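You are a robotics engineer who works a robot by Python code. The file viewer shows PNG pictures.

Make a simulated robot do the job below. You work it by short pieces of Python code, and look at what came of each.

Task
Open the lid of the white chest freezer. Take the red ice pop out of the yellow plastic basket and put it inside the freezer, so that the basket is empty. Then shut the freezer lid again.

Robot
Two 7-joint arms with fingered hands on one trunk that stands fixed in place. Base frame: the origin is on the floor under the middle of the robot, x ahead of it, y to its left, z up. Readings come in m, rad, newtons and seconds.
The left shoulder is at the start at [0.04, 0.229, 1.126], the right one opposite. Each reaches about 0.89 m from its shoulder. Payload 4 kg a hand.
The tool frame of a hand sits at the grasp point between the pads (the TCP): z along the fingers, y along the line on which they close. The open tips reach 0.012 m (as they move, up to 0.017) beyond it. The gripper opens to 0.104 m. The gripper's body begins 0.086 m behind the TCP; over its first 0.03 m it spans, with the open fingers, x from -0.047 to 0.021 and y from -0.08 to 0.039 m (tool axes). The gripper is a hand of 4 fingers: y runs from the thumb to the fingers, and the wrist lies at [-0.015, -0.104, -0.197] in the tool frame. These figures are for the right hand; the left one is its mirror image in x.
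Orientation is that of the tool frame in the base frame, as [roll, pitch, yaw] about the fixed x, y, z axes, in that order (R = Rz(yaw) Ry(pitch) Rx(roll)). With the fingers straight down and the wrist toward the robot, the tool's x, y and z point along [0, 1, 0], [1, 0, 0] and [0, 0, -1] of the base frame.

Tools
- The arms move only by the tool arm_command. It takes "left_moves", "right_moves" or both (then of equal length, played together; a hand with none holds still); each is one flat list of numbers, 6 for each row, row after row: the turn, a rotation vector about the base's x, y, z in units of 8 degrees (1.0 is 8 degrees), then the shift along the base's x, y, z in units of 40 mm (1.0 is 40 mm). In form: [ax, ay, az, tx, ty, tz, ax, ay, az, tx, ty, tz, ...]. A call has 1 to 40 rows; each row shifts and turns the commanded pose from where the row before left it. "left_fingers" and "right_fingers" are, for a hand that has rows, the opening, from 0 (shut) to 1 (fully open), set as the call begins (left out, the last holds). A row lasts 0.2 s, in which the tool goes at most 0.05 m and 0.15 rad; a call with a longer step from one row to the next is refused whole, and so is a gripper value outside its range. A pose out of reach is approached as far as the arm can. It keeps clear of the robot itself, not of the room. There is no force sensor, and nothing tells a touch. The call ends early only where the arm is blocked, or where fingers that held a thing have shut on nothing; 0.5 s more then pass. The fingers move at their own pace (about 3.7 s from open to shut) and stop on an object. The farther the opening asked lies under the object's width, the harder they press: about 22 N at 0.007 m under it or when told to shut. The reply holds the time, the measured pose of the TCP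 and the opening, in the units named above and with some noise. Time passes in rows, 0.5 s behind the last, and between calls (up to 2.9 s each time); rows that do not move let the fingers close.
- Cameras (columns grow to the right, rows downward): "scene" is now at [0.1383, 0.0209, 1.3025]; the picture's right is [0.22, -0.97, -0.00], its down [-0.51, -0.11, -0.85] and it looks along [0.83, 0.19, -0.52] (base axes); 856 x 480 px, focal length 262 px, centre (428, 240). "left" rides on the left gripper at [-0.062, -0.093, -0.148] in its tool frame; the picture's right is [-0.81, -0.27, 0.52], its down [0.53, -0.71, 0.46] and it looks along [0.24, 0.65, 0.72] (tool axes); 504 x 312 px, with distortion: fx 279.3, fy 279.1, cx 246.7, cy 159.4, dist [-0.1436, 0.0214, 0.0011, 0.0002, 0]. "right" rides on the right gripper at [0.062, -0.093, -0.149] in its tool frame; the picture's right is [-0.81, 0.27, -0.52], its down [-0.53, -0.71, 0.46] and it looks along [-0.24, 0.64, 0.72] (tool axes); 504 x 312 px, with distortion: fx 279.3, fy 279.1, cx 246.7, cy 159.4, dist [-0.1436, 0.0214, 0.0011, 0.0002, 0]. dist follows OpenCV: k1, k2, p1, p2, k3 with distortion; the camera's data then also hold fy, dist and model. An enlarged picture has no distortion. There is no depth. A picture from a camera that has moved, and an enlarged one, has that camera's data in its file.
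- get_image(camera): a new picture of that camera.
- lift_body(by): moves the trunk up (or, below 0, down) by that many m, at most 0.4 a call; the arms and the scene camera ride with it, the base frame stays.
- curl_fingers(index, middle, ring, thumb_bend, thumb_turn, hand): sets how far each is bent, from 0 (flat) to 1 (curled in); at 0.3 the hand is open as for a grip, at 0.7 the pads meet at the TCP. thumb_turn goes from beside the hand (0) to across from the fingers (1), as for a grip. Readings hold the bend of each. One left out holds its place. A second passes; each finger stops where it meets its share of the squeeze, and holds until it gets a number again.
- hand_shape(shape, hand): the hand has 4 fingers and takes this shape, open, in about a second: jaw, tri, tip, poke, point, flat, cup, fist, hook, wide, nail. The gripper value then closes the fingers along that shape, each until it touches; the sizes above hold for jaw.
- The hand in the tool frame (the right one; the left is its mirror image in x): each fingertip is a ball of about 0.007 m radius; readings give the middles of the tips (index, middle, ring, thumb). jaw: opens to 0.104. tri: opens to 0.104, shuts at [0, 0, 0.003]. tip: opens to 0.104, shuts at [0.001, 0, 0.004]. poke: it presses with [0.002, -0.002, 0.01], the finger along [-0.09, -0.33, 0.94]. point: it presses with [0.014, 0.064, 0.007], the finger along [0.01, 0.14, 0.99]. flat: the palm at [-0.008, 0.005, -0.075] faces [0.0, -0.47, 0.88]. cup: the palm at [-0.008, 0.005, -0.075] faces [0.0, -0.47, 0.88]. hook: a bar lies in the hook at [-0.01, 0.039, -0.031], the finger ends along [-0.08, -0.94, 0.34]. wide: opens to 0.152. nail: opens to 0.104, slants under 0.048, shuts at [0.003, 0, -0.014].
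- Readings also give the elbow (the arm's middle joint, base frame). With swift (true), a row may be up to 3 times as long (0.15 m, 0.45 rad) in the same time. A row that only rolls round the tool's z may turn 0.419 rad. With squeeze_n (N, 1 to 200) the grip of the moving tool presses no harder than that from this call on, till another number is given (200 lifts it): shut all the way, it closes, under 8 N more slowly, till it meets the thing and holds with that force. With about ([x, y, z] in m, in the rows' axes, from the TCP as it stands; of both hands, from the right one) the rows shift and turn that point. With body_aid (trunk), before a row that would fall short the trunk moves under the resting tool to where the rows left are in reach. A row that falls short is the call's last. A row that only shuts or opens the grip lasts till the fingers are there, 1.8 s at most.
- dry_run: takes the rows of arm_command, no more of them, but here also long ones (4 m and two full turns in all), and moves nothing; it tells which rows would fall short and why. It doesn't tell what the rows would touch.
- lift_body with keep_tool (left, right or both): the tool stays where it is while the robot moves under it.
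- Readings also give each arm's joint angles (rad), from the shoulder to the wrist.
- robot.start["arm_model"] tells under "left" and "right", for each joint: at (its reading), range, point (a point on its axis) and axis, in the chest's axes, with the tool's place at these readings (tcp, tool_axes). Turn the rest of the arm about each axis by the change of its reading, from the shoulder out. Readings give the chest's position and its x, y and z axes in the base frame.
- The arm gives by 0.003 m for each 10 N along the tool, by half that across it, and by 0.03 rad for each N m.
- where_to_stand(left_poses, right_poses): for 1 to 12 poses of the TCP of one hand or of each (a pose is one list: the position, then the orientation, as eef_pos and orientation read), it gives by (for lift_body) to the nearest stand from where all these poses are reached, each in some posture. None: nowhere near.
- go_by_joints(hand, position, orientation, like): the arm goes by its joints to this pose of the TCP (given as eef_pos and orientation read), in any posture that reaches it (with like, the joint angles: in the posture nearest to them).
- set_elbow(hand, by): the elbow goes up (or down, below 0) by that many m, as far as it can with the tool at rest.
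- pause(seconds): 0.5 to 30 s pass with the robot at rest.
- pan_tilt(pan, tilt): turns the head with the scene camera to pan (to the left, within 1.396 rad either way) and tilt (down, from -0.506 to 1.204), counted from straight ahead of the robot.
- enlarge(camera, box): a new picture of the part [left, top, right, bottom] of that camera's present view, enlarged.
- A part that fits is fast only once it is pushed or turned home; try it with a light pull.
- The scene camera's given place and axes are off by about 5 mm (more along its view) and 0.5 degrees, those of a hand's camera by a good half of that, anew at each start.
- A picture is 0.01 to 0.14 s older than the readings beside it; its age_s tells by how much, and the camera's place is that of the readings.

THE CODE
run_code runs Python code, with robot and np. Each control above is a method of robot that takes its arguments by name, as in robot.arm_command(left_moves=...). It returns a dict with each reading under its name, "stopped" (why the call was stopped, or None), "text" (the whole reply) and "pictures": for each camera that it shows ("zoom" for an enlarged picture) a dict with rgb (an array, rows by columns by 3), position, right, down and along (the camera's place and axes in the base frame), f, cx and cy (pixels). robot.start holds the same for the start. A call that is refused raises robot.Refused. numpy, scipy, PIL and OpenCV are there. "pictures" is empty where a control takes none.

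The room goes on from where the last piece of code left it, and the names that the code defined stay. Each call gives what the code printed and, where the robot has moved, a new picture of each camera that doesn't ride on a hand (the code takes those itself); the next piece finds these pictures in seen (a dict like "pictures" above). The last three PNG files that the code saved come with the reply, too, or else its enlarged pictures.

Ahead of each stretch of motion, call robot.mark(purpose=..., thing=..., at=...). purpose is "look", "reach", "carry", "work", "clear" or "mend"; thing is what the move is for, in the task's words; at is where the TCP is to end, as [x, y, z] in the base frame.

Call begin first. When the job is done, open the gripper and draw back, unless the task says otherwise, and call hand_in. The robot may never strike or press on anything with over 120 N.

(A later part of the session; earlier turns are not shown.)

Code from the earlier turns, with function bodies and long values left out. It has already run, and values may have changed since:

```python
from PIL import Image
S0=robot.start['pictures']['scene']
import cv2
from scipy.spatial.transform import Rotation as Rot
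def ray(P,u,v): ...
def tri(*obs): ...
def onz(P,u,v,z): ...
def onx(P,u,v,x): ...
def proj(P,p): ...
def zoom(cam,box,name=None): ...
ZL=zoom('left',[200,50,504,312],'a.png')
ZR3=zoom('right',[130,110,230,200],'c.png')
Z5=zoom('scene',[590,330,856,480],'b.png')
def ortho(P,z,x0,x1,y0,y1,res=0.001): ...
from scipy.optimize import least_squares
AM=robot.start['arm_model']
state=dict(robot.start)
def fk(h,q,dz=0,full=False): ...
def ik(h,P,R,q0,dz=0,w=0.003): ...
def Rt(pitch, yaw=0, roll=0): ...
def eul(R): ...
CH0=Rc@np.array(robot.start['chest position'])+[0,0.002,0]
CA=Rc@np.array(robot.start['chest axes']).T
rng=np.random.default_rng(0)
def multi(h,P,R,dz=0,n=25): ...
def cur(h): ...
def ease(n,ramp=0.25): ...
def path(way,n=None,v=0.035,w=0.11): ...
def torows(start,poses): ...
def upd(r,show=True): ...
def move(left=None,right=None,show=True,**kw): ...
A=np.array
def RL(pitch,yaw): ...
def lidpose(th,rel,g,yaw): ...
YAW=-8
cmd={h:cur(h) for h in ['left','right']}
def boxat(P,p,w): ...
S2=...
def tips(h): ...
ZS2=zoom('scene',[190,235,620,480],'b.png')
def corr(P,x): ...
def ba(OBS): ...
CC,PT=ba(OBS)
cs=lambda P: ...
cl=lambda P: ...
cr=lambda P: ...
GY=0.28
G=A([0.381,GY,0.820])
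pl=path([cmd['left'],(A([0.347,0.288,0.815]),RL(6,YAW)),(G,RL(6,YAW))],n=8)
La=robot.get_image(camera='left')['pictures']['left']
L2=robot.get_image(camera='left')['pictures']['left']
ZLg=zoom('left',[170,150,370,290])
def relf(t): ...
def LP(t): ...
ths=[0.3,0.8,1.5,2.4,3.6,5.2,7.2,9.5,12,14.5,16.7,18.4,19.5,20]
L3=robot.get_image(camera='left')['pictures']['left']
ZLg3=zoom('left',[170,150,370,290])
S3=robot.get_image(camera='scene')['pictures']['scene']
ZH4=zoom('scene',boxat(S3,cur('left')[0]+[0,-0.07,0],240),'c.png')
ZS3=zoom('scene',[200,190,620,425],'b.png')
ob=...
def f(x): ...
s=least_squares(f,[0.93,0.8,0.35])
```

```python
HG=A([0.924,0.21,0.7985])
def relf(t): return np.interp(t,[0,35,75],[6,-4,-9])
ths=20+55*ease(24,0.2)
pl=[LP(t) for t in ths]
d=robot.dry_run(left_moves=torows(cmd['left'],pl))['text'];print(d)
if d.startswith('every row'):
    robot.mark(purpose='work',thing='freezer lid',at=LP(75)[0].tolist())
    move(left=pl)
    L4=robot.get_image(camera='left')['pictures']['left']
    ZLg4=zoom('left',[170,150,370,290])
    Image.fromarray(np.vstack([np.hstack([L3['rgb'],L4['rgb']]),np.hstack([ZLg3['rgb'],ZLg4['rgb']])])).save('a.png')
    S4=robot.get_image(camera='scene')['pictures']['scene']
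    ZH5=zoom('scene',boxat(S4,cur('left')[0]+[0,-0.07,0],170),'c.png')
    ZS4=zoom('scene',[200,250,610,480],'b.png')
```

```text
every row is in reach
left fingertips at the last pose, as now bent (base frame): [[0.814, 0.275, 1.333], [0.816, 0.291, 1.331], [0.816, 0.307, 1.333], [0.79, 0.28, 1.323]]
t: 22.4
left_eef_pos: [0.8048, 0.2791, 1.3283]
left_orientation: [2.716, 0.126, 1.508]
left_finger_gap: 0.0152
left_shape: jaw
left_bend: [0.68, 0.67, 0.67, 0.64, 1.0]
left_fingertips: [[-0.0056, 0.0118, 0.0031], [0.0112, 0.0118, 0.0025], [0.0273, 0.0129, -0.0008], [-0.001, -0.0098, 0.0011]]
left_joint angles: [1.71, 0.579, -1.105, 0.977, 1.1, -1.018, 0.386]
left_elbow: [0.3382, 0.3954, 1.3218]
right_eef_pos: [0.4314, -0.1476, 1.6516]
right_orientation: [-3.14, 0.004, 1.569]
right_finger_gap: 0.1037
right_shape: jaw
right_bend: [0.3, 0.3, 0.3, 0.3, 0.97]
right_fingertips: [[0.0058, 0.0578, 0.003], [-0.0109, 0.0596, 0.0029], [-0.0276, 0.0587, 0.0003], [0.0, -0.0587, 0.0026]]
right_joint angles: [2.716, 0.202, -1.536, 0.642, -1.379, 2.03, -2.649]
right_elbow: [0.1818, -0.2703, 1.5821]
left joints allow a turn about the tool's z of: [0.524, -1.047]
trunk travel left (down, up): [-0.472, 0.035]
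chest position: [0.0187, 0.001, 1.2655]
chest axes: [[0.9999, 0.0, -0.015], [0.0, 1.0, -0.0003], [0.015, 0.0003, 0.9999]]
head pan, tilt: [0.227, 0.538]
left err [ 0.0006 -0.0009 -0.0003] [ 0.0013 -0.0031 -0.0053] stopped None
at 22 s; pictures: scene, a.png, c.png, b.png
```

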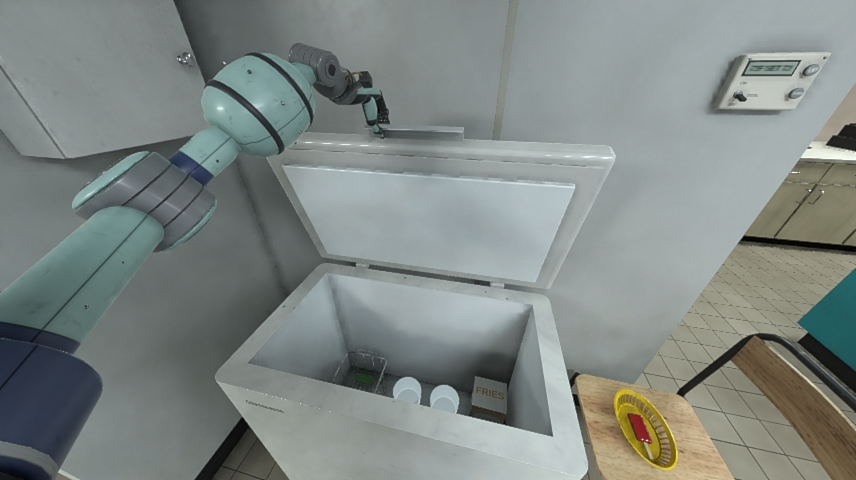

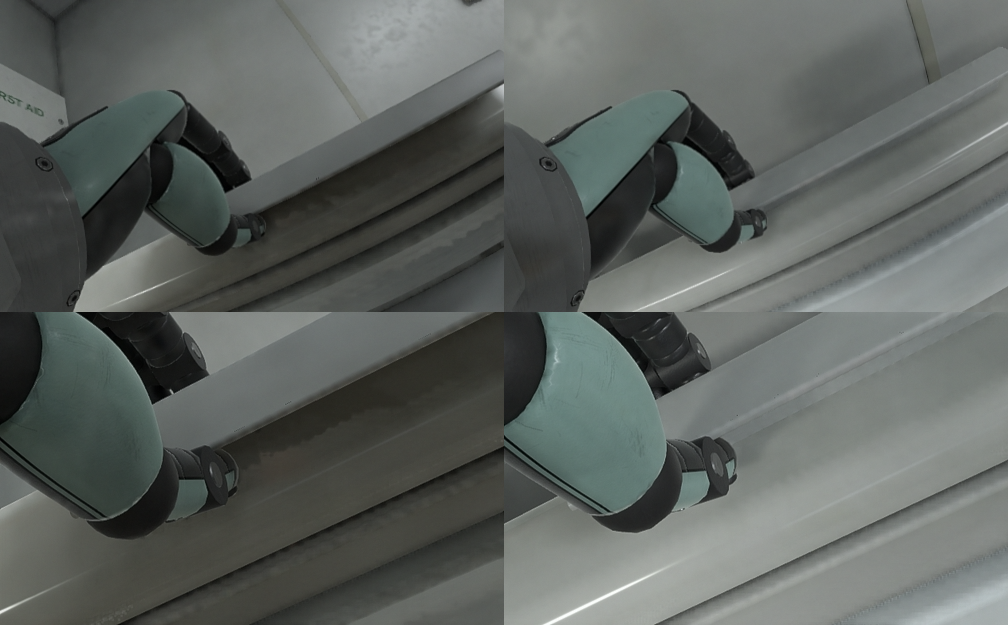

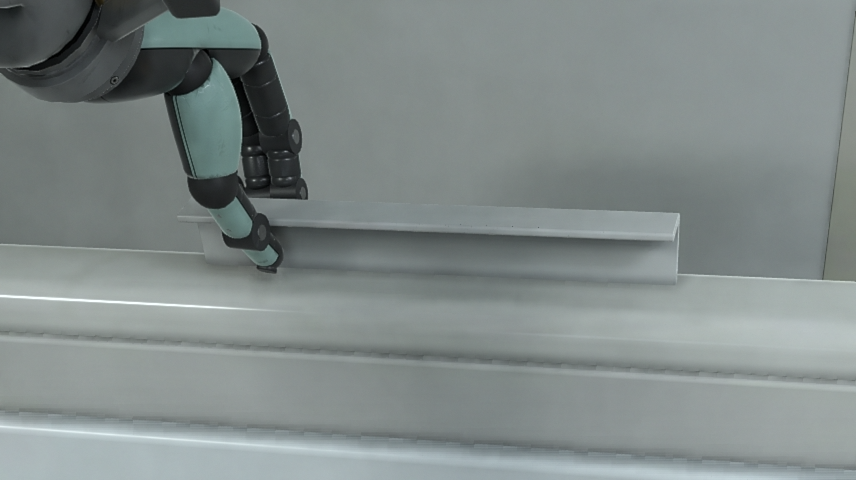

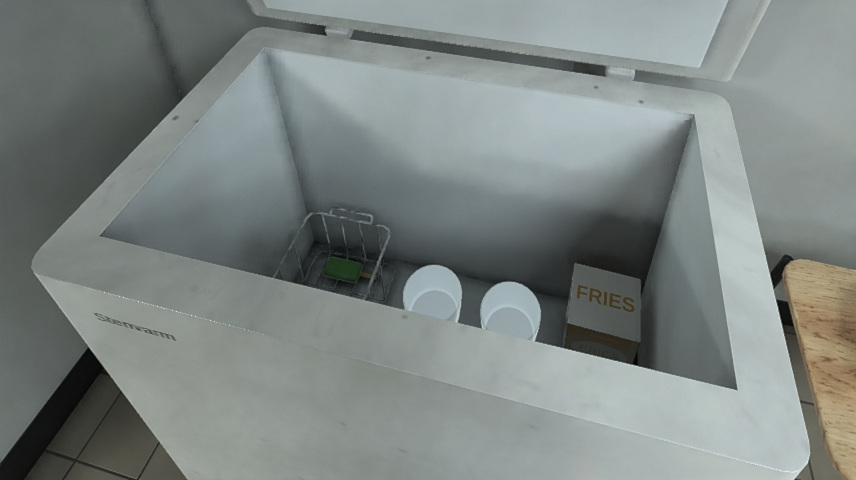

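```python
Zc=cs(ZS4)
for z in [0.78,0.79]:
    print(z,[onz(Zc,*uv,z) for uv in [(263,48),(693,115),(737,390),(100,236),(400,372)]])
xb=onz(Zc,693,115,0.787)[0]
print('floor back',onx(Zc,313,241,xb),onx(Zc,480,277,xb))
R2=robot.get_image(camera='right')['pictures']['right']
ZR5=zoom('right',[0,90,230,300],'a.png')
Image.fromarray(ZR5['rgb']).resize((1008,626),Image.LANCZOS).save('a.png')
ZS5=zoom('scene',[380,340,560,441],'b.png')
ZS6=zoom('scene',[570,385,730,475],'c.png')
```

```text
0.78 [array([0.8619, 0.5976, 0.78  ]), array([ 0.8626, -0.185 ,  0.78  ]), array([ 0.4658, -0.1876,  0.78  ]), array([0.4649, 0.5938, 0.78  ]), array([0.4037, 0.1593, 0.78  ])]
0.79 [array([0.8512, 0.5889, 0.79  ]), array([ 0.8519, -0.1819,  0.79  ]), array([ 0.461 , -0.1845,  0.79  ]), array([0.4602, 0.5851, 0.79  ]), array([0.3999, 0.1572, 0.79  ])]
floor back [0.8551 0.5923 0.1762] [0.8551 0.1684 0.1832]
at 22 s; pictures: a.png, b.png, c.png
```

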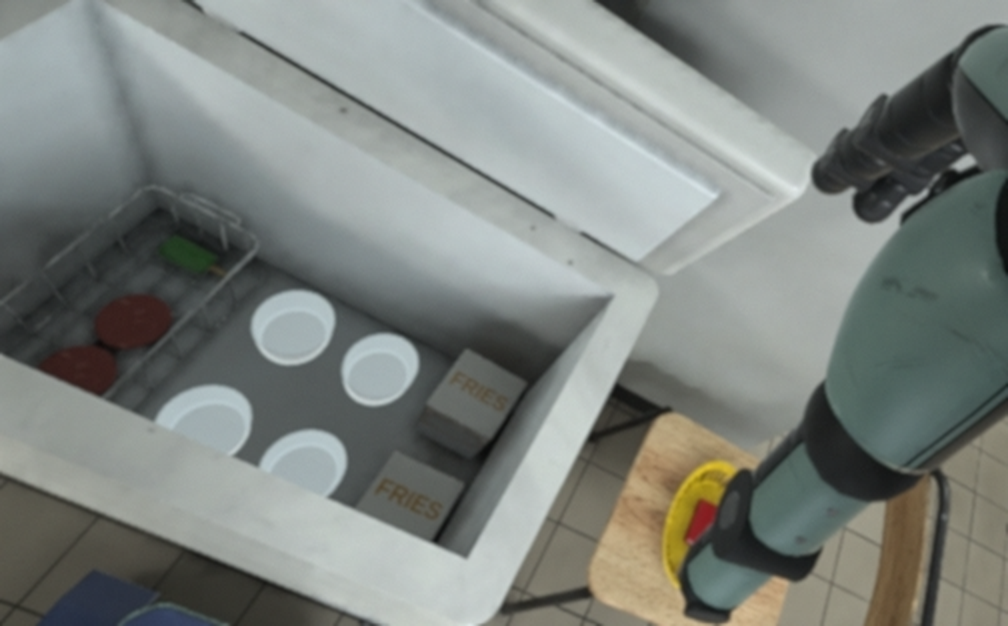

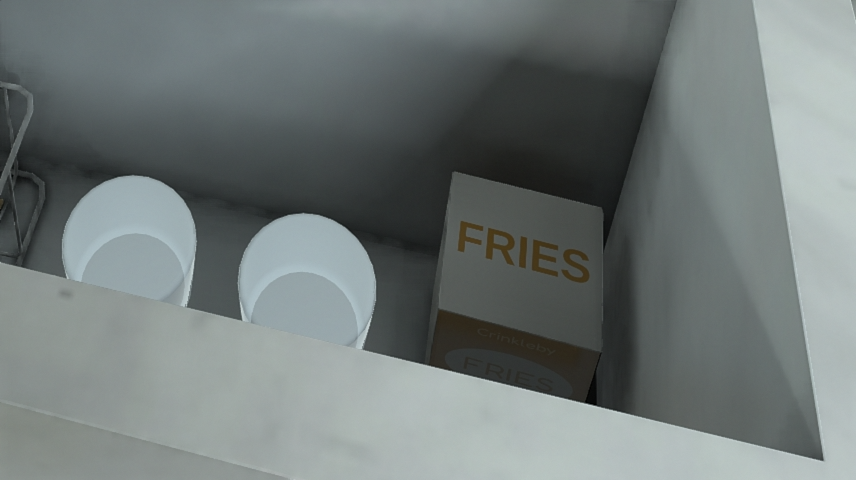

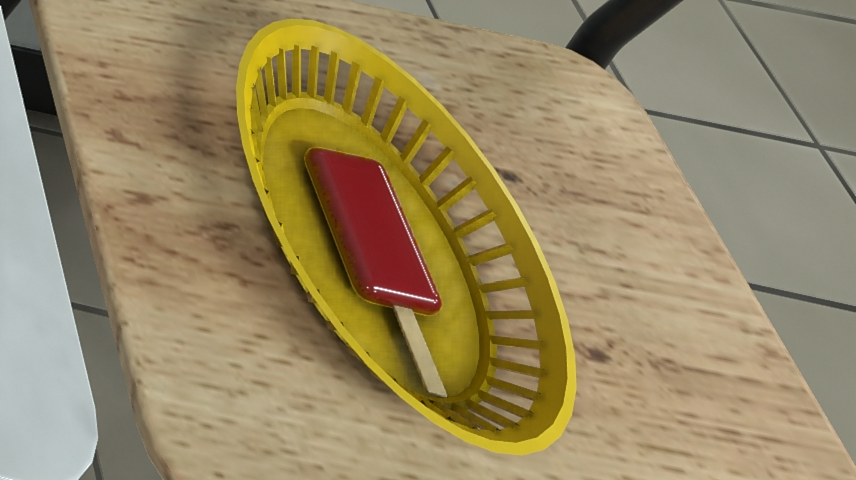

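```python
ZR6=zoom('right',[70,195,150,285]);ZR7=zoom('right',[180,250,240,300])
im=np.vstack([ZR6['rgb'],ZR7['rgb']])
Image.fromarray(im).resize((1008,im.shape[0]*2),Image.LANCZOS).save('a.png')
h=lambda u,v:(u/2-.25,v/2-.25)
for a,b in [((453,171),(467,349)),((603,207),(528,383)),((438,309),(428,402)),((602,352),(489,440))]:
    print(tri((cs(ZS5),*a),(cr(ZR5),*h(*b))))
print('tub',tri((cs(ZS5),307,283),(cr(ZR5),*h(380,369))))
```

```text
(array([ 0.8192, -0.0344,  0.3742]), [0.000264738753311465, 0.0002647387533114894])
(array([ 0.8159, -0.1638,  0.3732]), [0.0007688813043056511, 0.0007688813043058695])
(array([ 0.7099, -0.0311,  0.3557]), [0.0003850349901129743, 0.0003850349901130198])
(array([ 0.69  , -0.1568,  0.3876]), [0.00010386984614489034, 0.00010386984614492406])
tub (array([0.7448, 0.0795, 0.2786]), [0.0015086572857532176, 0.0015086572857531558])
at 22 s; pictures: a.png
```

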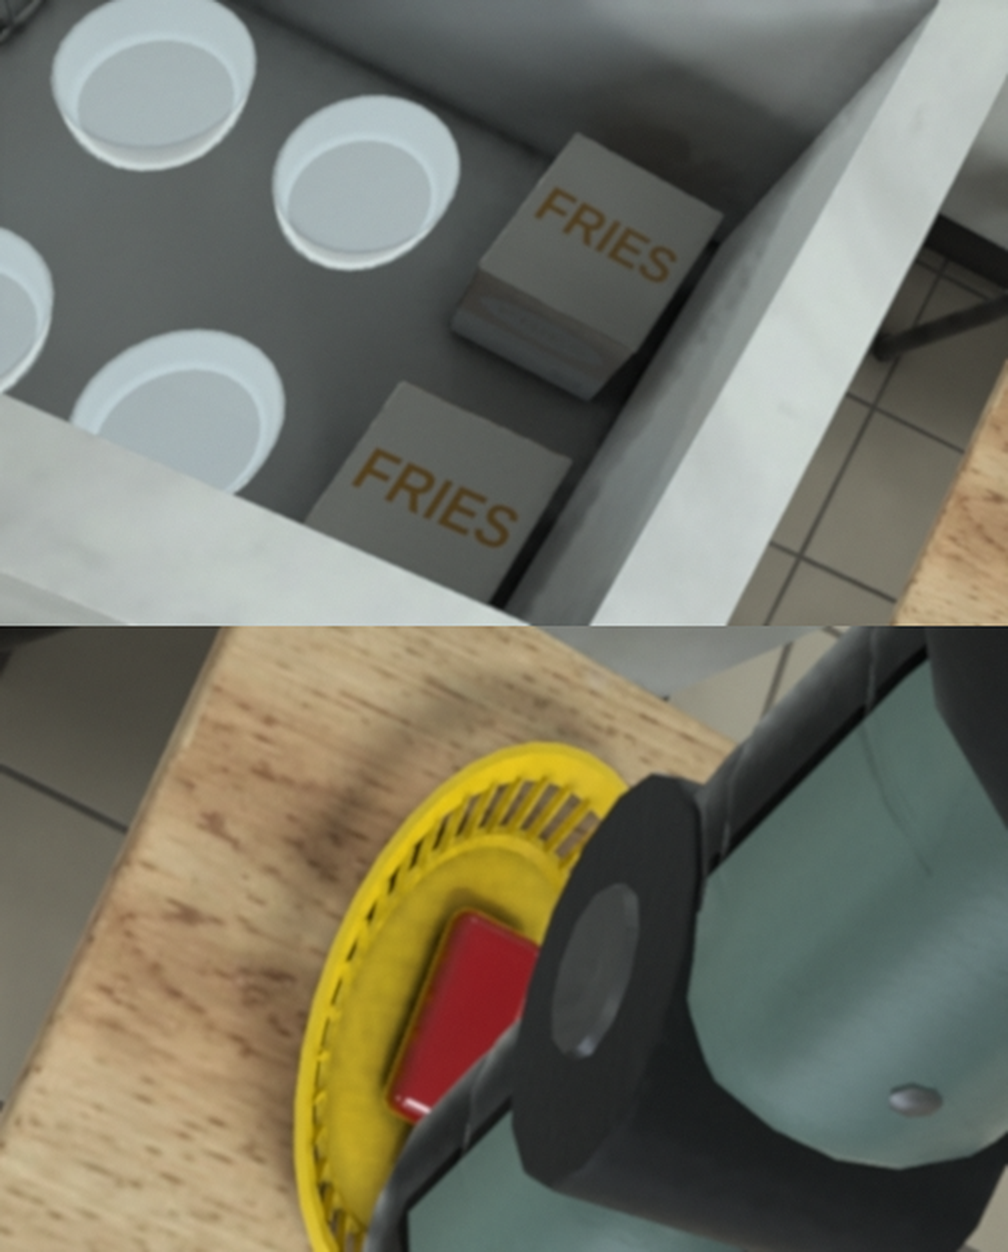

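```python
for a,b in [((453,171),(579,133)),((603,207),(723,215)),((438,309),(480,262)),((602,352),(634,351))]:
    print(tri((cs(ZS5),*a),(cr(ZR6),*h(*b))))
print('front box',[onz(cr(ZR6),*h(*uv),0.372) for uv in [(402,381),(572,459),(305,524),(487,602)]])
print('box bottom',[onx(cr(ZR6),*h(*uv),0.70) for uv in [(450,325),(588,399)]])
# pop: near-left highlight, far-left corner
print(tri((cs(ZS6),368,288),(cr(ZR7),*h(397,1101-626)),(cs(Z5),228,275)))
print(tri((cs(ZS6),311,151),(cr(ZR7),*h(466,916-626)),(cs(Z5),183,193)))
print(tri((cs(ZS6),368,288),(cs(Z5),228,275)),tri((cs(ZS6),447,397),(cs(Z5),280,343)),'knot',tri((cs(ZS6),597,354),(cs(Z5),374,318)))
for z in [0.45,0.46,0.47]:
    print(z,[onz(cs(ZS6),*uv,z) for uv in [(311,151),(378,163),(368,288),(438,302),(440,396)]])
Image.fromarray(np.hstack([ortho(P,0.46,0.55,0.85,-0.68,-0.48,0.0005) for P in (cs(ZS6),cs(Z5),cr(ZR7))])).save('a.png')
```

```text
(array([ 0.8214, -0.0351,  0.3704]), [0.0007528795038722174, 0.0007528795038722204])
(array([ 0.814 , -0.1624,  0.3769]), [0.00015588239122418023, 0.00015588239122408097])
(array([ 0.7085, -0.0305,  0.3588]), [0.0008841861879350699, 0.0008841861879349986])
(array([ 0.6962, -0.1584,  0.3757]), [0.0002842917643235172, 0.00028429176432355225])
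front box [array([ 0.6136, -0.0328,  0.372 ]), array([ 0.6147, -0.1606,  0.372 ]), array([ 0.5132, -0.034 ,  0.372 ]), array([ 0.5145, -0.1616,  0.372 ])]
box bottom [array([ 0.7   , -0.0322,  0.1886]), array([ 0.7   , -0.1574,  0.1654])]
(array([ 0.6616, -0.5448,  0.4795]), [0.001112739247057975, 0.00020919383658213545, 0.0009529713595665044])
(array([ 0.7406, -0.5465,  0.4716]), [0.0009672285643197914, 0.0011135327280570196, 0.00033314950466522896])
(array([ 0.6531, -0.5354,  0.4941]), [0.0006746271199650372, 0.000674627119965272]) (array([ 0.6192, -0.5713,  0.4662]), [0.00010534241545066462, 0.00010534241545068286]) knot (array([ 0.6753, -0.6844,  0.4393]), [0.0003376570373046342, 0.0003376570373041921])
0.45 [array([ 0.7546, -0.5586,  0.45  ]), array([ 0.7563, -0.5981,  0.45  ]), array([ 0.6769, -0.5608,  0.45  ]), array([ 0.6781, -0.5987,  0.45  ]), array([ 0.6265, -0.5775,  0.45  ])]
0.46 [array([ 0.7485, -0.5528,  0.46  ]), array([ 0.7502, -0.5918,  0.46  ]), array([ 0.6716, -0.5549,  0.46  ]), array([ 0.6728, -0.5925,  0.46  ]), array([ 0.6217, -0.5715,  0.46  ])]
0.47 [array([ 0.7425, -0.5469,  0.47  ]), array([ 0.7441, -0.5856,  0.47  ]), array([ 0.6663, -0.5491,  0.47  ]), array([ 0.6676, -0.5862,  0.47  ]), array([ 0.6169, -0.5654,  0.47  ])]
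at 22 s; pictures: a.png
```

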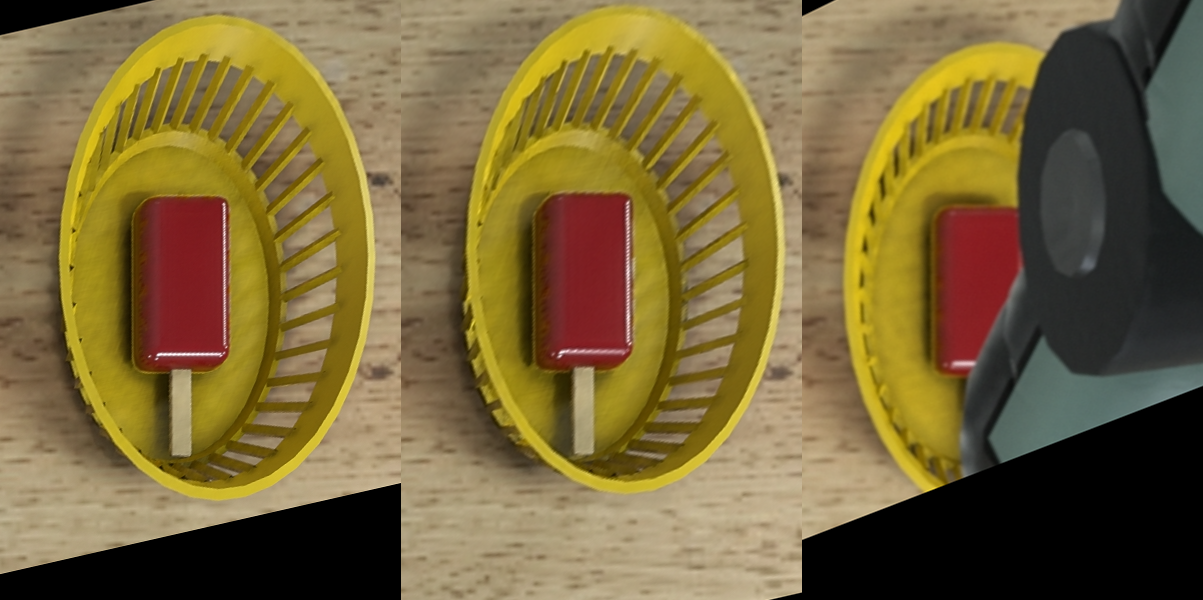

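```python
for q,p in [([1.71, 0.579, -1.105, 0.977, 1.1, -1.018, 0.386],[0.8048, 0.2791, 1.3283]),([0.218, 0.819, -1.541, 1.361, -1.857, -1.778, 2.635],[0.3817, 0.2806, 0.8222]),([0.37, 1.326, -1.45, 2.255, -1.517, -1.354, 2.304],[0.4215, 0.2805, 1.0079])]:
    P,R,pts=fk('left',q,0.14,True);print(P-p,pts[1],pts[3],eul(R))
for x in [0.69,0.705]:
  for pitch in [85,80,75,70,65,60,55]:
    m=multi('right',[x,-0.567,0.465],Rt(pitch,0,90),dz=-0.33,n=8)
    print(x,pitch,robot.where_to_stand(right_poses=[[x,-0.567,0.465]+eul(Rt(pitch,0,90))])['text'],[q.round(2) for _,q in m[:2]])
ZA=zoom('scene',[0,20,480,290],'a.png')
```

```text
[-0.0044  0.0006  0.0004] [0.0545 0.2294 1.2652] [0.3536 0.395  1.3168] [2.7139706258491874, 0.12492971661824659, 1.5089403919050204]
[-0.0046  0.0008 -0.002 ] [0.0545 0.2294 1.2652] [0.1077 0.4602 1.0133] [1.6675188249946826, 0.00990525095807615, 1.4333792824219538]
[-0.0034 -0.001  -0.0022] [0.0545 0.2294 1.2652] [0.0974 0.5562 1.1608] [1.9173372151105617, 0.051263299526446815, 1.4371529168455943]
0.69 85 by: None [array([ 1.21,  0.43, -0.41,  0.33, -0.08, -1.29,  1.43]), array([ 1.39,  0.21,  1.75,  0.32,  0.89,  1.  , -1.84])]
0.69 80 by: None [array([ 1.1 ,  0.57, -0.68,  0.63,  0.22, -1.35,  1.57]), array([ 1.09,  0.56, -0.62,  0.63,  0.17, -1.36,  1.55])]
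0.69 75 by: None [array([ 0.95,  0.3 ,  0.28,  0.79, -0.56, -1.28,  1.28]), array([ 1.02,  0.16,  0.65,  0.79, -0.9 , -1.17,  1.15])]
0.69 70 by: None [array([ 1.39,  0.82, -1.72,  0.91,  0.88, -1.12,  2.08]), array([ 1.06,  0.03,  0.98,  0.91, -1.11, -1.  ,  1.03])]
0.69 65 by: None [array([ 0.8 ,  0.6 , -0.31,  1.  ,  0.01, -1.29,  1.67]), array([ 0.8 ,  0.59, -0.28,  1.  , -0.01, -1.29,  1.65])]
0.69 60 by: None [array([ 0.75,  0.65, -0.36,  1.08,  0.06, -1.24,  1.78]), array([ 1.41,  0.91, -1.83,  1.08, -2.38,  1.  , -0.78])]
0.69 55 by: -0.4 [array([ 0.78,  0.11,  0.63,  1.14, -0.61, -1.  ,  1.18]), array([ 1.26,  0.95, -1.58,  1.14, -2.56,  1.02, -0.74])]
0.705 85 by: None []
0.705 80 by: None [array([ 1.27,  0.21,  1.06,  0.36, -1.48, -1.05,  1.28]), array([ 1.38,  0.53, -1.71,  0.36,  1.06, -1.13,  1.69])]
0.705 75 by: None [array([ 1.18,  0.11,  1.03,  0.63, -1.31, -1.  ,  1.15]), array([ 1.46,  0.09,  1.94,  0.63,  0.83,  0.71, -1.89])]
0.705 70 by: None [array([ 0.99,  0.19,  0.58,  0.78,  2.33,  1.12, -1.93]), array([ 1.53,  0.06,  2.11,  0.78,  0.73,  0.52, -1.89])]
0.705 65 by: None [array([ 0.86,  0.29,  0.29,  0.89, -0.5 , -1.17,  1.35]), array([ 0.91,  0.19,  0.52,  0.89, -0.69, -1.11,  1.24])]
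0.705 60 by: None [array([ 1.29,  0.86, -1.58,  0.98,  0.69, -1.03,  2.24]), array([ 0.8 ,  0.27,  0.33,  0.98, -0.49, -1.12,  1.36])]
0.705 55 by: None [array([ 0.76,  0.23,  0.41,  1.05, -0.5 , -1.04,  1.36]), array([ 1.35,  0.9 , -1.74,  1.05, -2.47,  0.96, -0.72])]
at 22 s; pictures: scene, a.png
```

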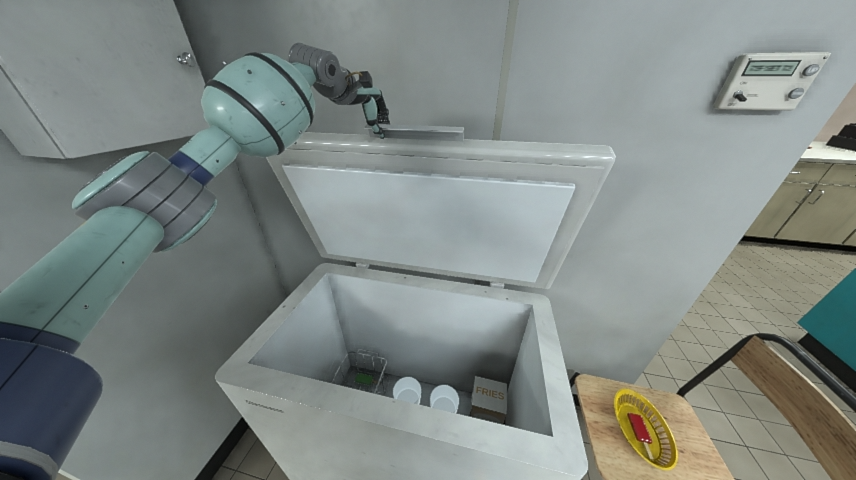

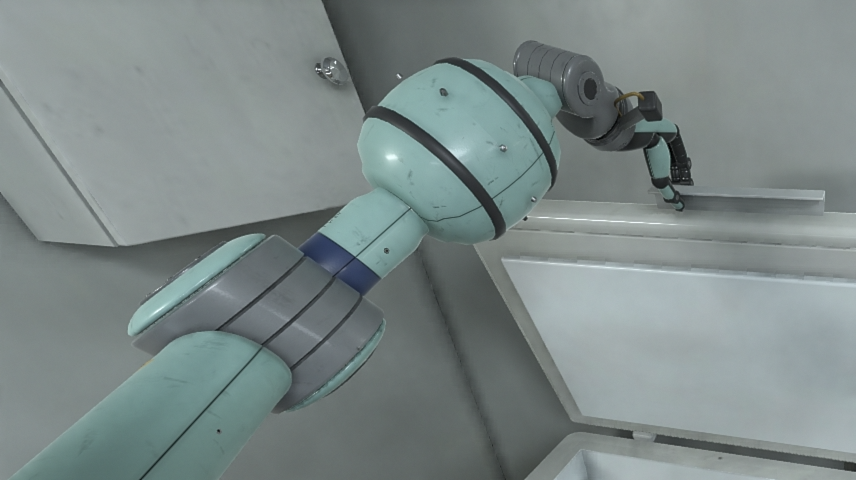

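```python
robot.mark(purpose='clear',thing='freezer lid',at=cmd['left'][0].tolist())
bx=boxat(S4,cur('left')[0]+[0,-0.07,0],170)
move(left=[cmd['left']],left_fingers=0.55)
ZH6=zoom('scene',bx,'c.png')
L5=robot.get_image(camera='left')['pictures']['left']
ZLg5=zoom('left',[170,150,370,290])
Image.fromarray(np.vstack([np.hstack([L4['rgb'],L5['rgb']]),np.hstack([ZLg4['rgb'],ZLg5['rgb']])])).save('a.png')
```

```text
t: 24.1
left_eef_pos: [0.8027, 0.28, 1.3301]
left_orientation: [2.719, 0.124, 1.512]
left_finger_gap: 0.0557
left_shape: jaw
left_bend: [0.48, 0.48, 0.48, 0.5, 1.0]
left_fingertips: [[-0.0061, 0.036, 0.004], [0.0108, 0.0353, 0.004], [0.0267, 0.0362, 0.0], [0.0, -0.0364, 0.0025]]
left_joint angles: [1.714, 0.574, -1.105, 0.965, 1.103, -1.026, 0.379]
left_elbow: [0.34, 0.3953, 1.323]
right_eef_pos: [0.4296, -0.1475, 1.6532]
right_orientation: [-3.14, 0.002, 1.569]
right_finger_gap: 0.1037
right_shape: jaw
right_bend: [0.3, 0.3, 0.3, 0.3, 0.97]
right_fingertips: [[0.0058, 0.0578, 0.003], [-0.0109, 0.0596, 0.0029], [-0.0276, 0.0587, 0.0003], [0.0, -0.0587, 0.0026]]
right_joint angles: [2.714, 0.202, -1.536, 0.641, -1.379, 2.03, -2.649]
right_elbow: [0.1818, -0.2703, 1.5821]
left joints allow a turn about the tool's z of: [0.524, -1.047]
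trunk travel left (down, up): [-0.472, 0.035]
chest position: [0.0167, -0.0006, 1.2664]
chest axes: [[0.9999, 0.0, -0.0135], [0.0, 1.0, 0.0], [0.0135, 0.0, 0.9999]]
head pan, tilt: [0.227, 0.538]
left err [-0.0015  0.      0.0015] [ 0.0035 -0.0003 -0.0017] stopped None
at 24 s; pictures: scene, c.png, a.png
```

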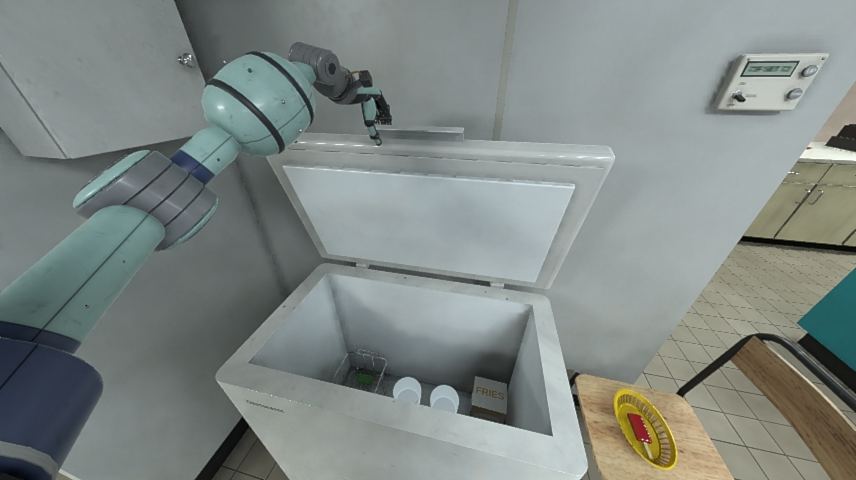

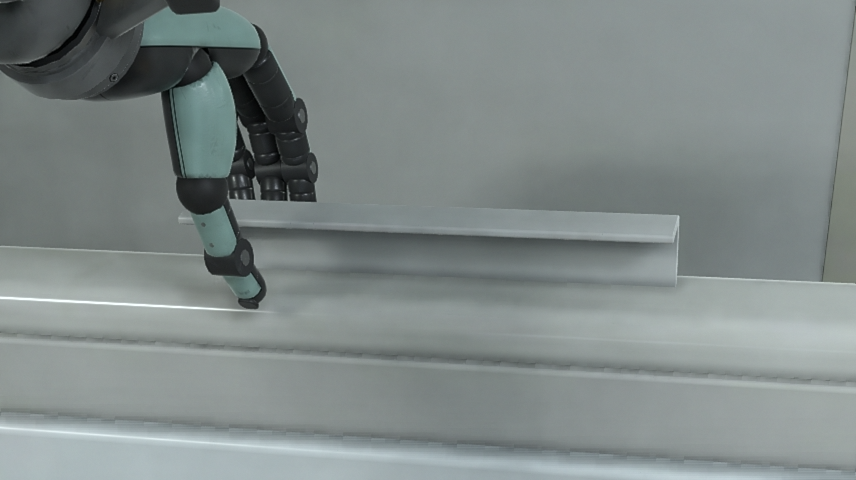

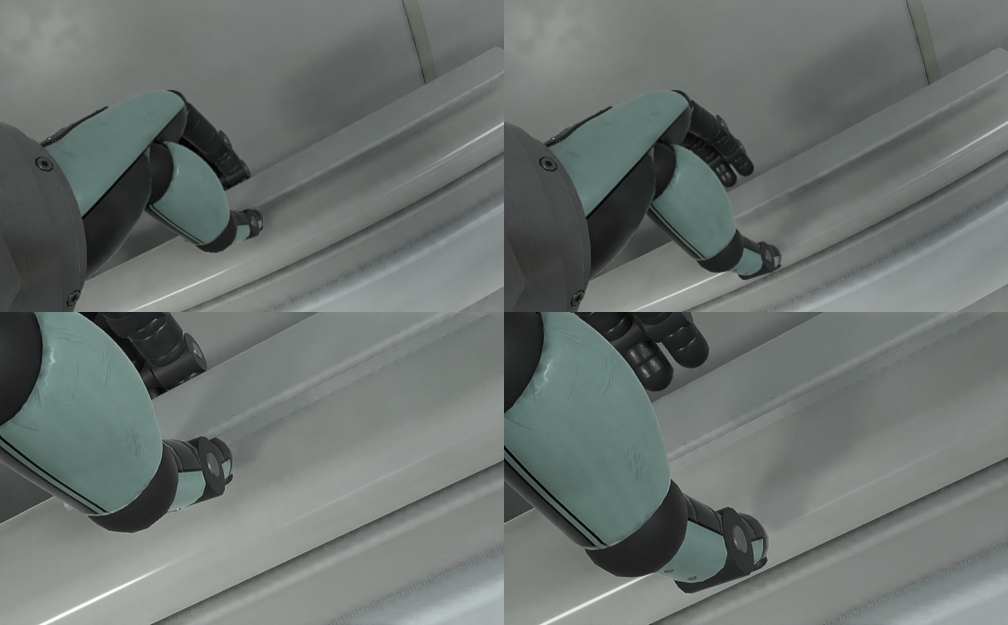

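```python
ZA=zoom('scene',[0,20,480,290])
def fkax(h,q,dz=0):
    m=AM[h];R=np.eye(3);t=np.zeros(3);pts=[];ax=[]
    for i in range(7):
        p=A(m['point'][i]);a=A(m['axis'][i]);a=a/np.linalg.norm(a)
        pts.append(R@p+t);ax.append(CA@R@a)
        Ri=Rot.from_rotvec(a*(q[i]-m['at'][i])).as_matrix()
        t=t+R@(p-Ri@p);R=R@Ri
    c=CH0+[0,0,dz]
    return c+CA@(R@A(m['tcp'])+t),CA@R@A(m['tool_axes']).T,[c+CA@p for p in pts],ax
P,R,pts,ax=fkax('left',state['left_joint angles'],0.14)
for p,a in zip(pts,ax): print(p,a)
def spheres(h,q,dz):
    P,R,pts,ax=fkax(h,q,dz);W=pts[5];u=pts[4]-W;u/=np.linalg.norm(u);S=[]
    for s,r in [(0.05,0.03),(0.09,0.045),(0.115,0.062),(0.135,0.066),(0.155,0.06),(0.21,0.032),(0.25,0.03)]: S.append((W+u*s,r))
    for s in [-0.025,0.025]: S.append((pts[3]+ax[3]*s,0.052))
    for s in [-0.03,0.03]: S.append((W+ax[5]*s,0.032))
    v=pts[2]-pts[1];v/=np.linalg.norm(v)
    for s in [0.15,0.22,0.28]: S.append((pts[1]+v*s,0.04))
    sg=1 if h=='right' else -1
    for t,r in [([0.062,-0.093,-0.149],0.025),([-0.015,-0.07,-0.153],0.036),([-0.01,-0.035,-0.11],0.036),([-0.01,0.005,-0.075],0.036),([-0.01,0.035,-0.035],0.035),([0,-0.045,-0.03],0.02)]:
        S.append((P+R@(A(t)*[sg,1,1]),r))
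    return P,R,S
im=ZA['rgb'].copy();C=cs(ZA)
for c,r in spheres('left',state['left_joint angles'],0.14)[2]:
    d=c-C['position'];d/=np.linalg.norm(d);a=np.cross(d,[0,0,1]);a/=np.linalg.norm(a);b=np.cross(d,a)
    pp=A([proj(C,c+r*(a*np.cos(t)+b*np.sin(t))) for t in np.linspace(0,6.29,40)])
    cv2.polylines(im,[pp.astype('i4')],True,(255,0,0),1)
Image.fromarray(im).save('a.png')
```

```text
[0.0544 0.1584 1.2652] [-0.0003 -1.      0.    ]
[0.0545 0.2294 1.2652] [-0.1294  0.      0.9916]
[0.1406 0.2855 1.2765] [-0.8329 -0.5427 -0.1087]
[0.3542 0.3935 1.3181] [ 0.3573 -0.3773 -0.8544]
[0.4507 0.389  1.3605] [-0.8217  0.3079 -0.4796]
[0.627  0.323  1.4634] [-0.2353 -0.9497 -0.2068]
[0.6748 0.3168 1.4369] [-0.8698  0.1108  0.4808]
at 24 s; pictures: a.png
```

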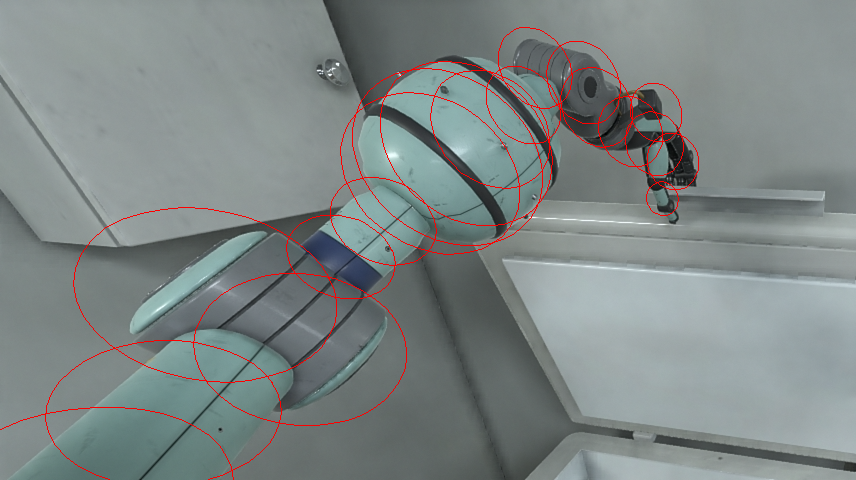

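```python
from scipy.optimize import minimize
def spheres(h,q,dz):
    P,R,pts,ax=fkax(h,q,dz);W=pts[5];u=pts[4]-W;u/=np.linalg.norm(u);S=[]
    for s,r in [(0.05,0.035),(0.095,0.063),(0.12,0.068),(0.14,0.063),(0.175,0.05),(0.21,0.04),(0.25,0.035)]: S.append((W+u*s,r))
    for s in [-0.025,0.025]: S.append((pts[3]+ax[3]*s,0.05))
    for s in [-0.03,0.03]: S.append((W+ax[5]*s,0.032))
    v=pts[2]-pts[1];v/=np.linalg.norm(v)
    for s in [0.15,0.22,0.28]: S.append((pts[1]+v*s,0.04))
    sg=1 if h=='right' else -1
    for t,r in [([0.062,-0.093,-0.149],0.028),([-0.015,-0.07,-0.153],0.038),([-0.01,-0.035,-0.11],0.038),([-0.01,0.005,-0.075],0.038),([-0.01,0.035,-0.035],0.035),([0,-0.045,-0.03],0.02)]:
        S.append((P+R@(A(t)*[sg,1,1]),r))
    return P,R,S
BOX=[([0.396,-0.25,0],[0.464,0.66,0.789]),([0.396,-0.25,0],[0.92,-0.182,0.789]),([0.853,-0.25,0],[0.92,0.66,0.789]),([0.396,0.587,0],[0.92,0.66,0.789])]
def bd(C,lo,hi):
    d=np.maximum(A(lo)-C,C-A(hi));return np.linalg.norm(np.maximum(d,0),axis=1)+np.minimum(d.max(1),0)
RLID=Rot.from_euler('y',75,degrees=True).as_matrix()
def clear(S):
    C=A([c for c,_ in S]);r=A([r for _,r in S])
    ds=[bd(C,*b)-r for b in BOX]+[bd((C-HG)@RLID+HG,[0.366,-0.25,0.775],[0.92,0.66,0.852])-r]
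    return A(ds)
import time
rg=A(AM['right']['range']);sols=[]
t0=time.time()
for tgt in [(0.56,-0.09),(0.755,-0.09)]:
  for trial in range(3):
    x0=np.r_[1.7,0.1,-2.4,0.7,rng.uniform(-1.5,0.5),1.0,rng.uniform(-2.5,2.5),-0.2]
    cache={}
    def ev(x):
        k=x.tobytes()
        if k not in cache: cache[k]=spheres('right',x[:7],x[7])
        return cache[k]
    s=minimize(lambda x:ev(x)[0][2],x0,method='SLSQP',bounds=[(a+0.06,b-0.06) for a,b in rg]+[(-0.33,0.17)],
      constraints=[{'type':'ineq','fun':lambda x:clear(ev(x)[2])[:3].ravel()-0.018},{'type':'eq','fun':lambda x:ev(x)[0][:2]-tgt}],options={'maxiter':80})
    P,R,pts,ax=fkax('right',s.x[:7],s.x[7]);sols.append(s.x)
    print(tgt,s.success,s.x.round(2),P.round(3),'elbow',pts[3].round(3),'wrist',pts[5].round(3));print(R.T.round(2).tolist())
print(time.time()-t0)
```

```text
(0.56, -0.09) True [ 1.58 -0.06 -2.51  0.85 -0.74  1.11  2.11 -0.17] [ 0.56  -0.09   0.539] elbow [ 0.397 -0.188  0.926] wrist [ 0.618 -0.044  0.75 ]
[[-0.98, -0.07, 0.21], [-0.19, 0.77, -0.61], [-0.12, -0.63, -0.76]]
(0.56, -0.09) True [ 1.58 -0.06 -2.51  0.85 -1.01  1.18 -2.41 -0.17] [ 0.56  -0.09   0.539] elbow [ 0.397 -0.188  0.926] wrist [ 0.618 -0.044  0.75 ]
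[[-0.03, 0.96, -0.27], [0.73, -0.17, -0.66], [-0.68, -0.22, -0.7]]
(0.56, -0.09) True [ 1.58 -0.06 -2.51  0.85 -0.67  1.3   0.87 -0.17] [ 0.56  -0.09   0.539] elbow [ 0.397 -0.188  0.926] wrist [ 0.618 -0.044  0.75 ]
[[-0.24, -0.95, 0.2], [-0.94, 0.18, -0.27], [0.22, -0.25, -0.94]]
(0.755, -0.09) True [ 1.57 -0.12 -2.51  0.61 -1.09  0.79  1.48 -0.23] [ 0.755 -0.09   0.55 ] elbow [ 0.394 -0.168  0.872] wrist [ 0.655 -0.042  0.745]
[[-0.64, -0.74, -0.22], [-0.3, 0.5, -0.81], [0.71, -0.45, -0.54]]
(0.755, -0.09) True [ 1.57 -0.12 -2.51  0.61 -1.19  0.7   2.22 -0.23] [ 0.755 -0.09   0.55 ] elbow [ 0.394 -0.168  0.872] wrist [ 0.655 -0.042  0.745]
[[-0.86, -0.17, -0.48], [0.2, 0.76, -0.62], [0.47, -0.63, -0.62]]
(0.755, -0.09) True [ 1.57 -0.12 -2.51  0.61 -1.08  0.87  0.99 -0.23] [ 0.755 -0.09   0.55 ] elbow [ 0.394 -0.168  0.872] wrist [ 0.655 -0.042  0.745]
[[-0.28, -0.96, 0.02], [-0.52, 0.14, -0.84], [0.8, -0.24, -0.54]]
0.3251187801361084
at 24 s; pictures: none, as the robot has not moved
```

```python
RG=Rt(75,0,90)
DZ=0.46
lp,lR=cmd['left']
LGRIP=(lp.copy(),lR.copy())
LUP=(A([0.785,0.282,1.375]),lR);LPARK=(A([0.66,0.285,1.40]),lR)
preR=A([0.68,-0.567,0.555+DZ])
pr=path([cmd['right'],(A([0.56,-0.42,1.38]),Rt(80,0,45)),(preR,RG)]);n=len(pr);print(n)
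pl=path([cmd['left'],LUP,LPARK],n=14);pl+= [pl[-1]]*(n-len(pl))
q=A(state['right_joint angles']);Q=[]
for p,R in pr+[(A([0.70,-0.567,0.465+DZ]),RG)]:
    q,e1,e2=ik('right',p,R,q,0.14);Q.append(np.r_[q,e1,fk('right',q,0.14,full=True)[2][3],clear(spheres('right',q,0.14)[2]).min()])
np.set_printoptions(linewidth=200)
print(A(Q)[::3].round(2),Q[-1].round(2),clear(spheres('right',q,0.14-DZ)[2]).min(1))
q=ik('left',*LPARK,A(state['left_joint angles']),0.14)[0];print([clear(spheres('left',q,dz)[2]).min().round(3) for dz in np.linspace(0.14,-0.33,8)])
print(robot.dry_run(left_moves=torows(cmd['left'],pl+[pl[-1]]),right_moves=torows(cmd['right'],pr+[(A([0.70,-0.567,0.465+DZ]),RG)]))['text'])
# chair back
print('chair back top far corner',tri((cs(S0),787,300),(cs(S4),752,336)))
```

```text
32
[[ 2.75  0.21 -1.68  0.64 -1.26  1.98 -2.66  0.    0.19 -0.27  1.58  0.42]
 [ 2.74  0.32 -1.7   0.83 -1.28  1.93 -2.56  0.    0.19 -0.31  1.57  0.4 ]
 [ 2.73  0.52 -1.75  1.11 -1.34  1.85 -2.41  0.    0.19 -0.37  1.55  0.36]
 [ 2.69  0.72 -1.84  1.37 -1.48  1.76 -2.23  0.    0.19 -0.43  1.51  0.3 ]
 [ 2.64  0.88 -1.94  1.53 -1.63  1.68 -2.05  0.    0.18 -0.48  1.47  0.27]
 [ 2.55  0.98 -2.03  1.6  -1.78  1.61 -1.86  0.    0.19 -0.5   1.43  0.25]
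 [ 2.42  1.03 -2.11  1.6  -1.9   1.53 -1.66  0.    0.2  -0.51  1.4   0.22]
 [ 2.25  1.02 -2.17  1.51 -1.98  1.42 -1.45  0.    0.22 -0.51  1.38  0.18]
 [ 2.04  0.95 -2.2   1.32 -2.    1.3  -1.25  0.    0.26 -0.49  1.35  0.19]
 [ 1.86  0.86 -2.2   1.12 -1.96  1.21 -1.15  0.    0.29 -0.47  1.31  0.21]
 [ 1.76  0.81 -2.19  0.99 -1.92  1.16 -1.13  0.    0.31 -0.46  1.29  0.21]] [ 1.51  0.64 -2.15  0.66 -1.86  1.   -1.17  0.    0.34 -0.42  1.23  0.22] [0.1102 0.1102 0.2318 0.8925 0.306 ]
[np.float64(0.103), np.float64(0.056), np.float64(0.046), np.float64(0.064), np.float64(0.081), np.float64(0.098), np.float64(0.101), np.float64(0.056)]
every row is in reach
left fingertips at the last pose, as now bent (base frame): [[0.692, 0.279, 1.413], [0.693, 0.296, 1.411], [0.693, 0.312, 1.413], [0.626, 0.285, 1.384]]
right fingertips at the last pose, as now bent (base frame): [[0.703, -0.625, 0.925], [0.687, -0.626, 0.92], [0.67, -0.626, 0.919], [0.697, -0.508, 0.924]]
chair back top far corner (array([ 0.8375, -0.7746,  0.8162]), [0.0010206024562304948, 0.001020602456230307])
at 24 s; pictures: scene
```

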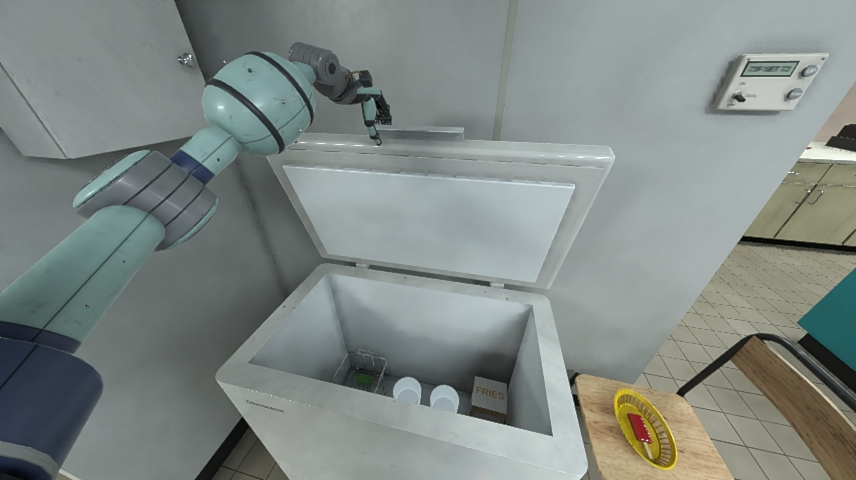

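```python
LPARK=(A([0.65,0.285,1.41]),lR)
pl=path([cmd['left'],LUP,LPARK],n=15);pl+= [pl[-1]]*(n-len(pl))
robot.mark(purpose='reach',thing='red ice pop',at=[0.70,-0.567,0.467])
move(left=pl,right=pr,right_fingers=0.68)
for hh in ['left','right']: print([clear(spheres(hh,state[hh+'_joint angles'],dz)[2]).min().round(3) for dz in np.linspace(0.14,-0.33,8)])
R3=robot.get_image(camera='right')['pictures']['right']
Image.fromarray(R3['rgb']).resize((1008,624),Image.LANCZOS).save('a.png')
ZH7=zoom('scene',bx,'c.png')
```

```text
t: 31.7
left_eef_pos: [0.6495, 0.2844, 1.4108]
left_orientation: [2.719, 0.124, 1.512]
left_finger_gap: 0.0557
left_shape: jaw
left_bend: [0.48, 0.48, 0.48, 0.5, 1.0]
left_fingertips: [[-0.0061, 0.036, 0.004], [0.0108, 0.0353, 0.004], [0.0267, 0.0362, 0.0], [0.0, -0.0364, 0.0025]]
left_joint angles: [1.834, 0.88, -1.065, 1.562, 1.176, -1.344, 0.654]
left_elbow: [0.2672, 0.4761, 1.3432]
right_eef_pos: [0.6758, -0.5663, 1.0162]
right_orientation: [3.14, -0.257, 0.002]
right_finger_gap: 0.0717
right_shape: jaw
right_bend: [0.43, 0.43, 0.43, 0.42, 0.99]
right_fingertips: [[0.006, 0.0412, 0.0049], [-0.0108, 0.0415, 0.0042], [-0.0273, 0.0428, 0.0004], [0.0003, -0.0429, 0.0035]]
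right_joint angles: [1.677, 0.86, -1.984, 1.035, -2.056, 1.246, -1.138]
right_elbow: [0.2851, -0.472, 1.285]
left joints allow a turn about the tool's z of: [1.571, -2.094]
right joints allow a turn about the tool's z of: [0.349, -1.222]
trunk travel left (down, up): [-0.472, 0.035]
chest position: [0.0174, -0.0002, 1.2679]
chest axes: [[0.9999, 0.0, -0.0137], [0.0, 1.0, 0.0], [0.0137, 0.0, 0.9999]]
head pan, tilt: [0.227, 0.538]
left err [-0.0005 -0.0006  0.0008] [ 0.0035 -0.0003 -0.0017] stopped None
right err [-0.0042  0.0007  0.0012] [-0.0015  0.0048  0.0016] stopped None
[np.float64(0.119), np.float64(0.073), np.float64(0.058), np.float64(0.075), np.float64(0.092), np.float64(0.109), np.float64(0.111), np.float64(0.065)]
[np.float64(0.216), np.float64(0.223), np.float64(0.232), np.float64(0.237), np.float64(0.194), np.float64(0.165), np.float64(0.157), np.float64(0.157)]
at 32 s; pictures: scene, a.png, c.png
```

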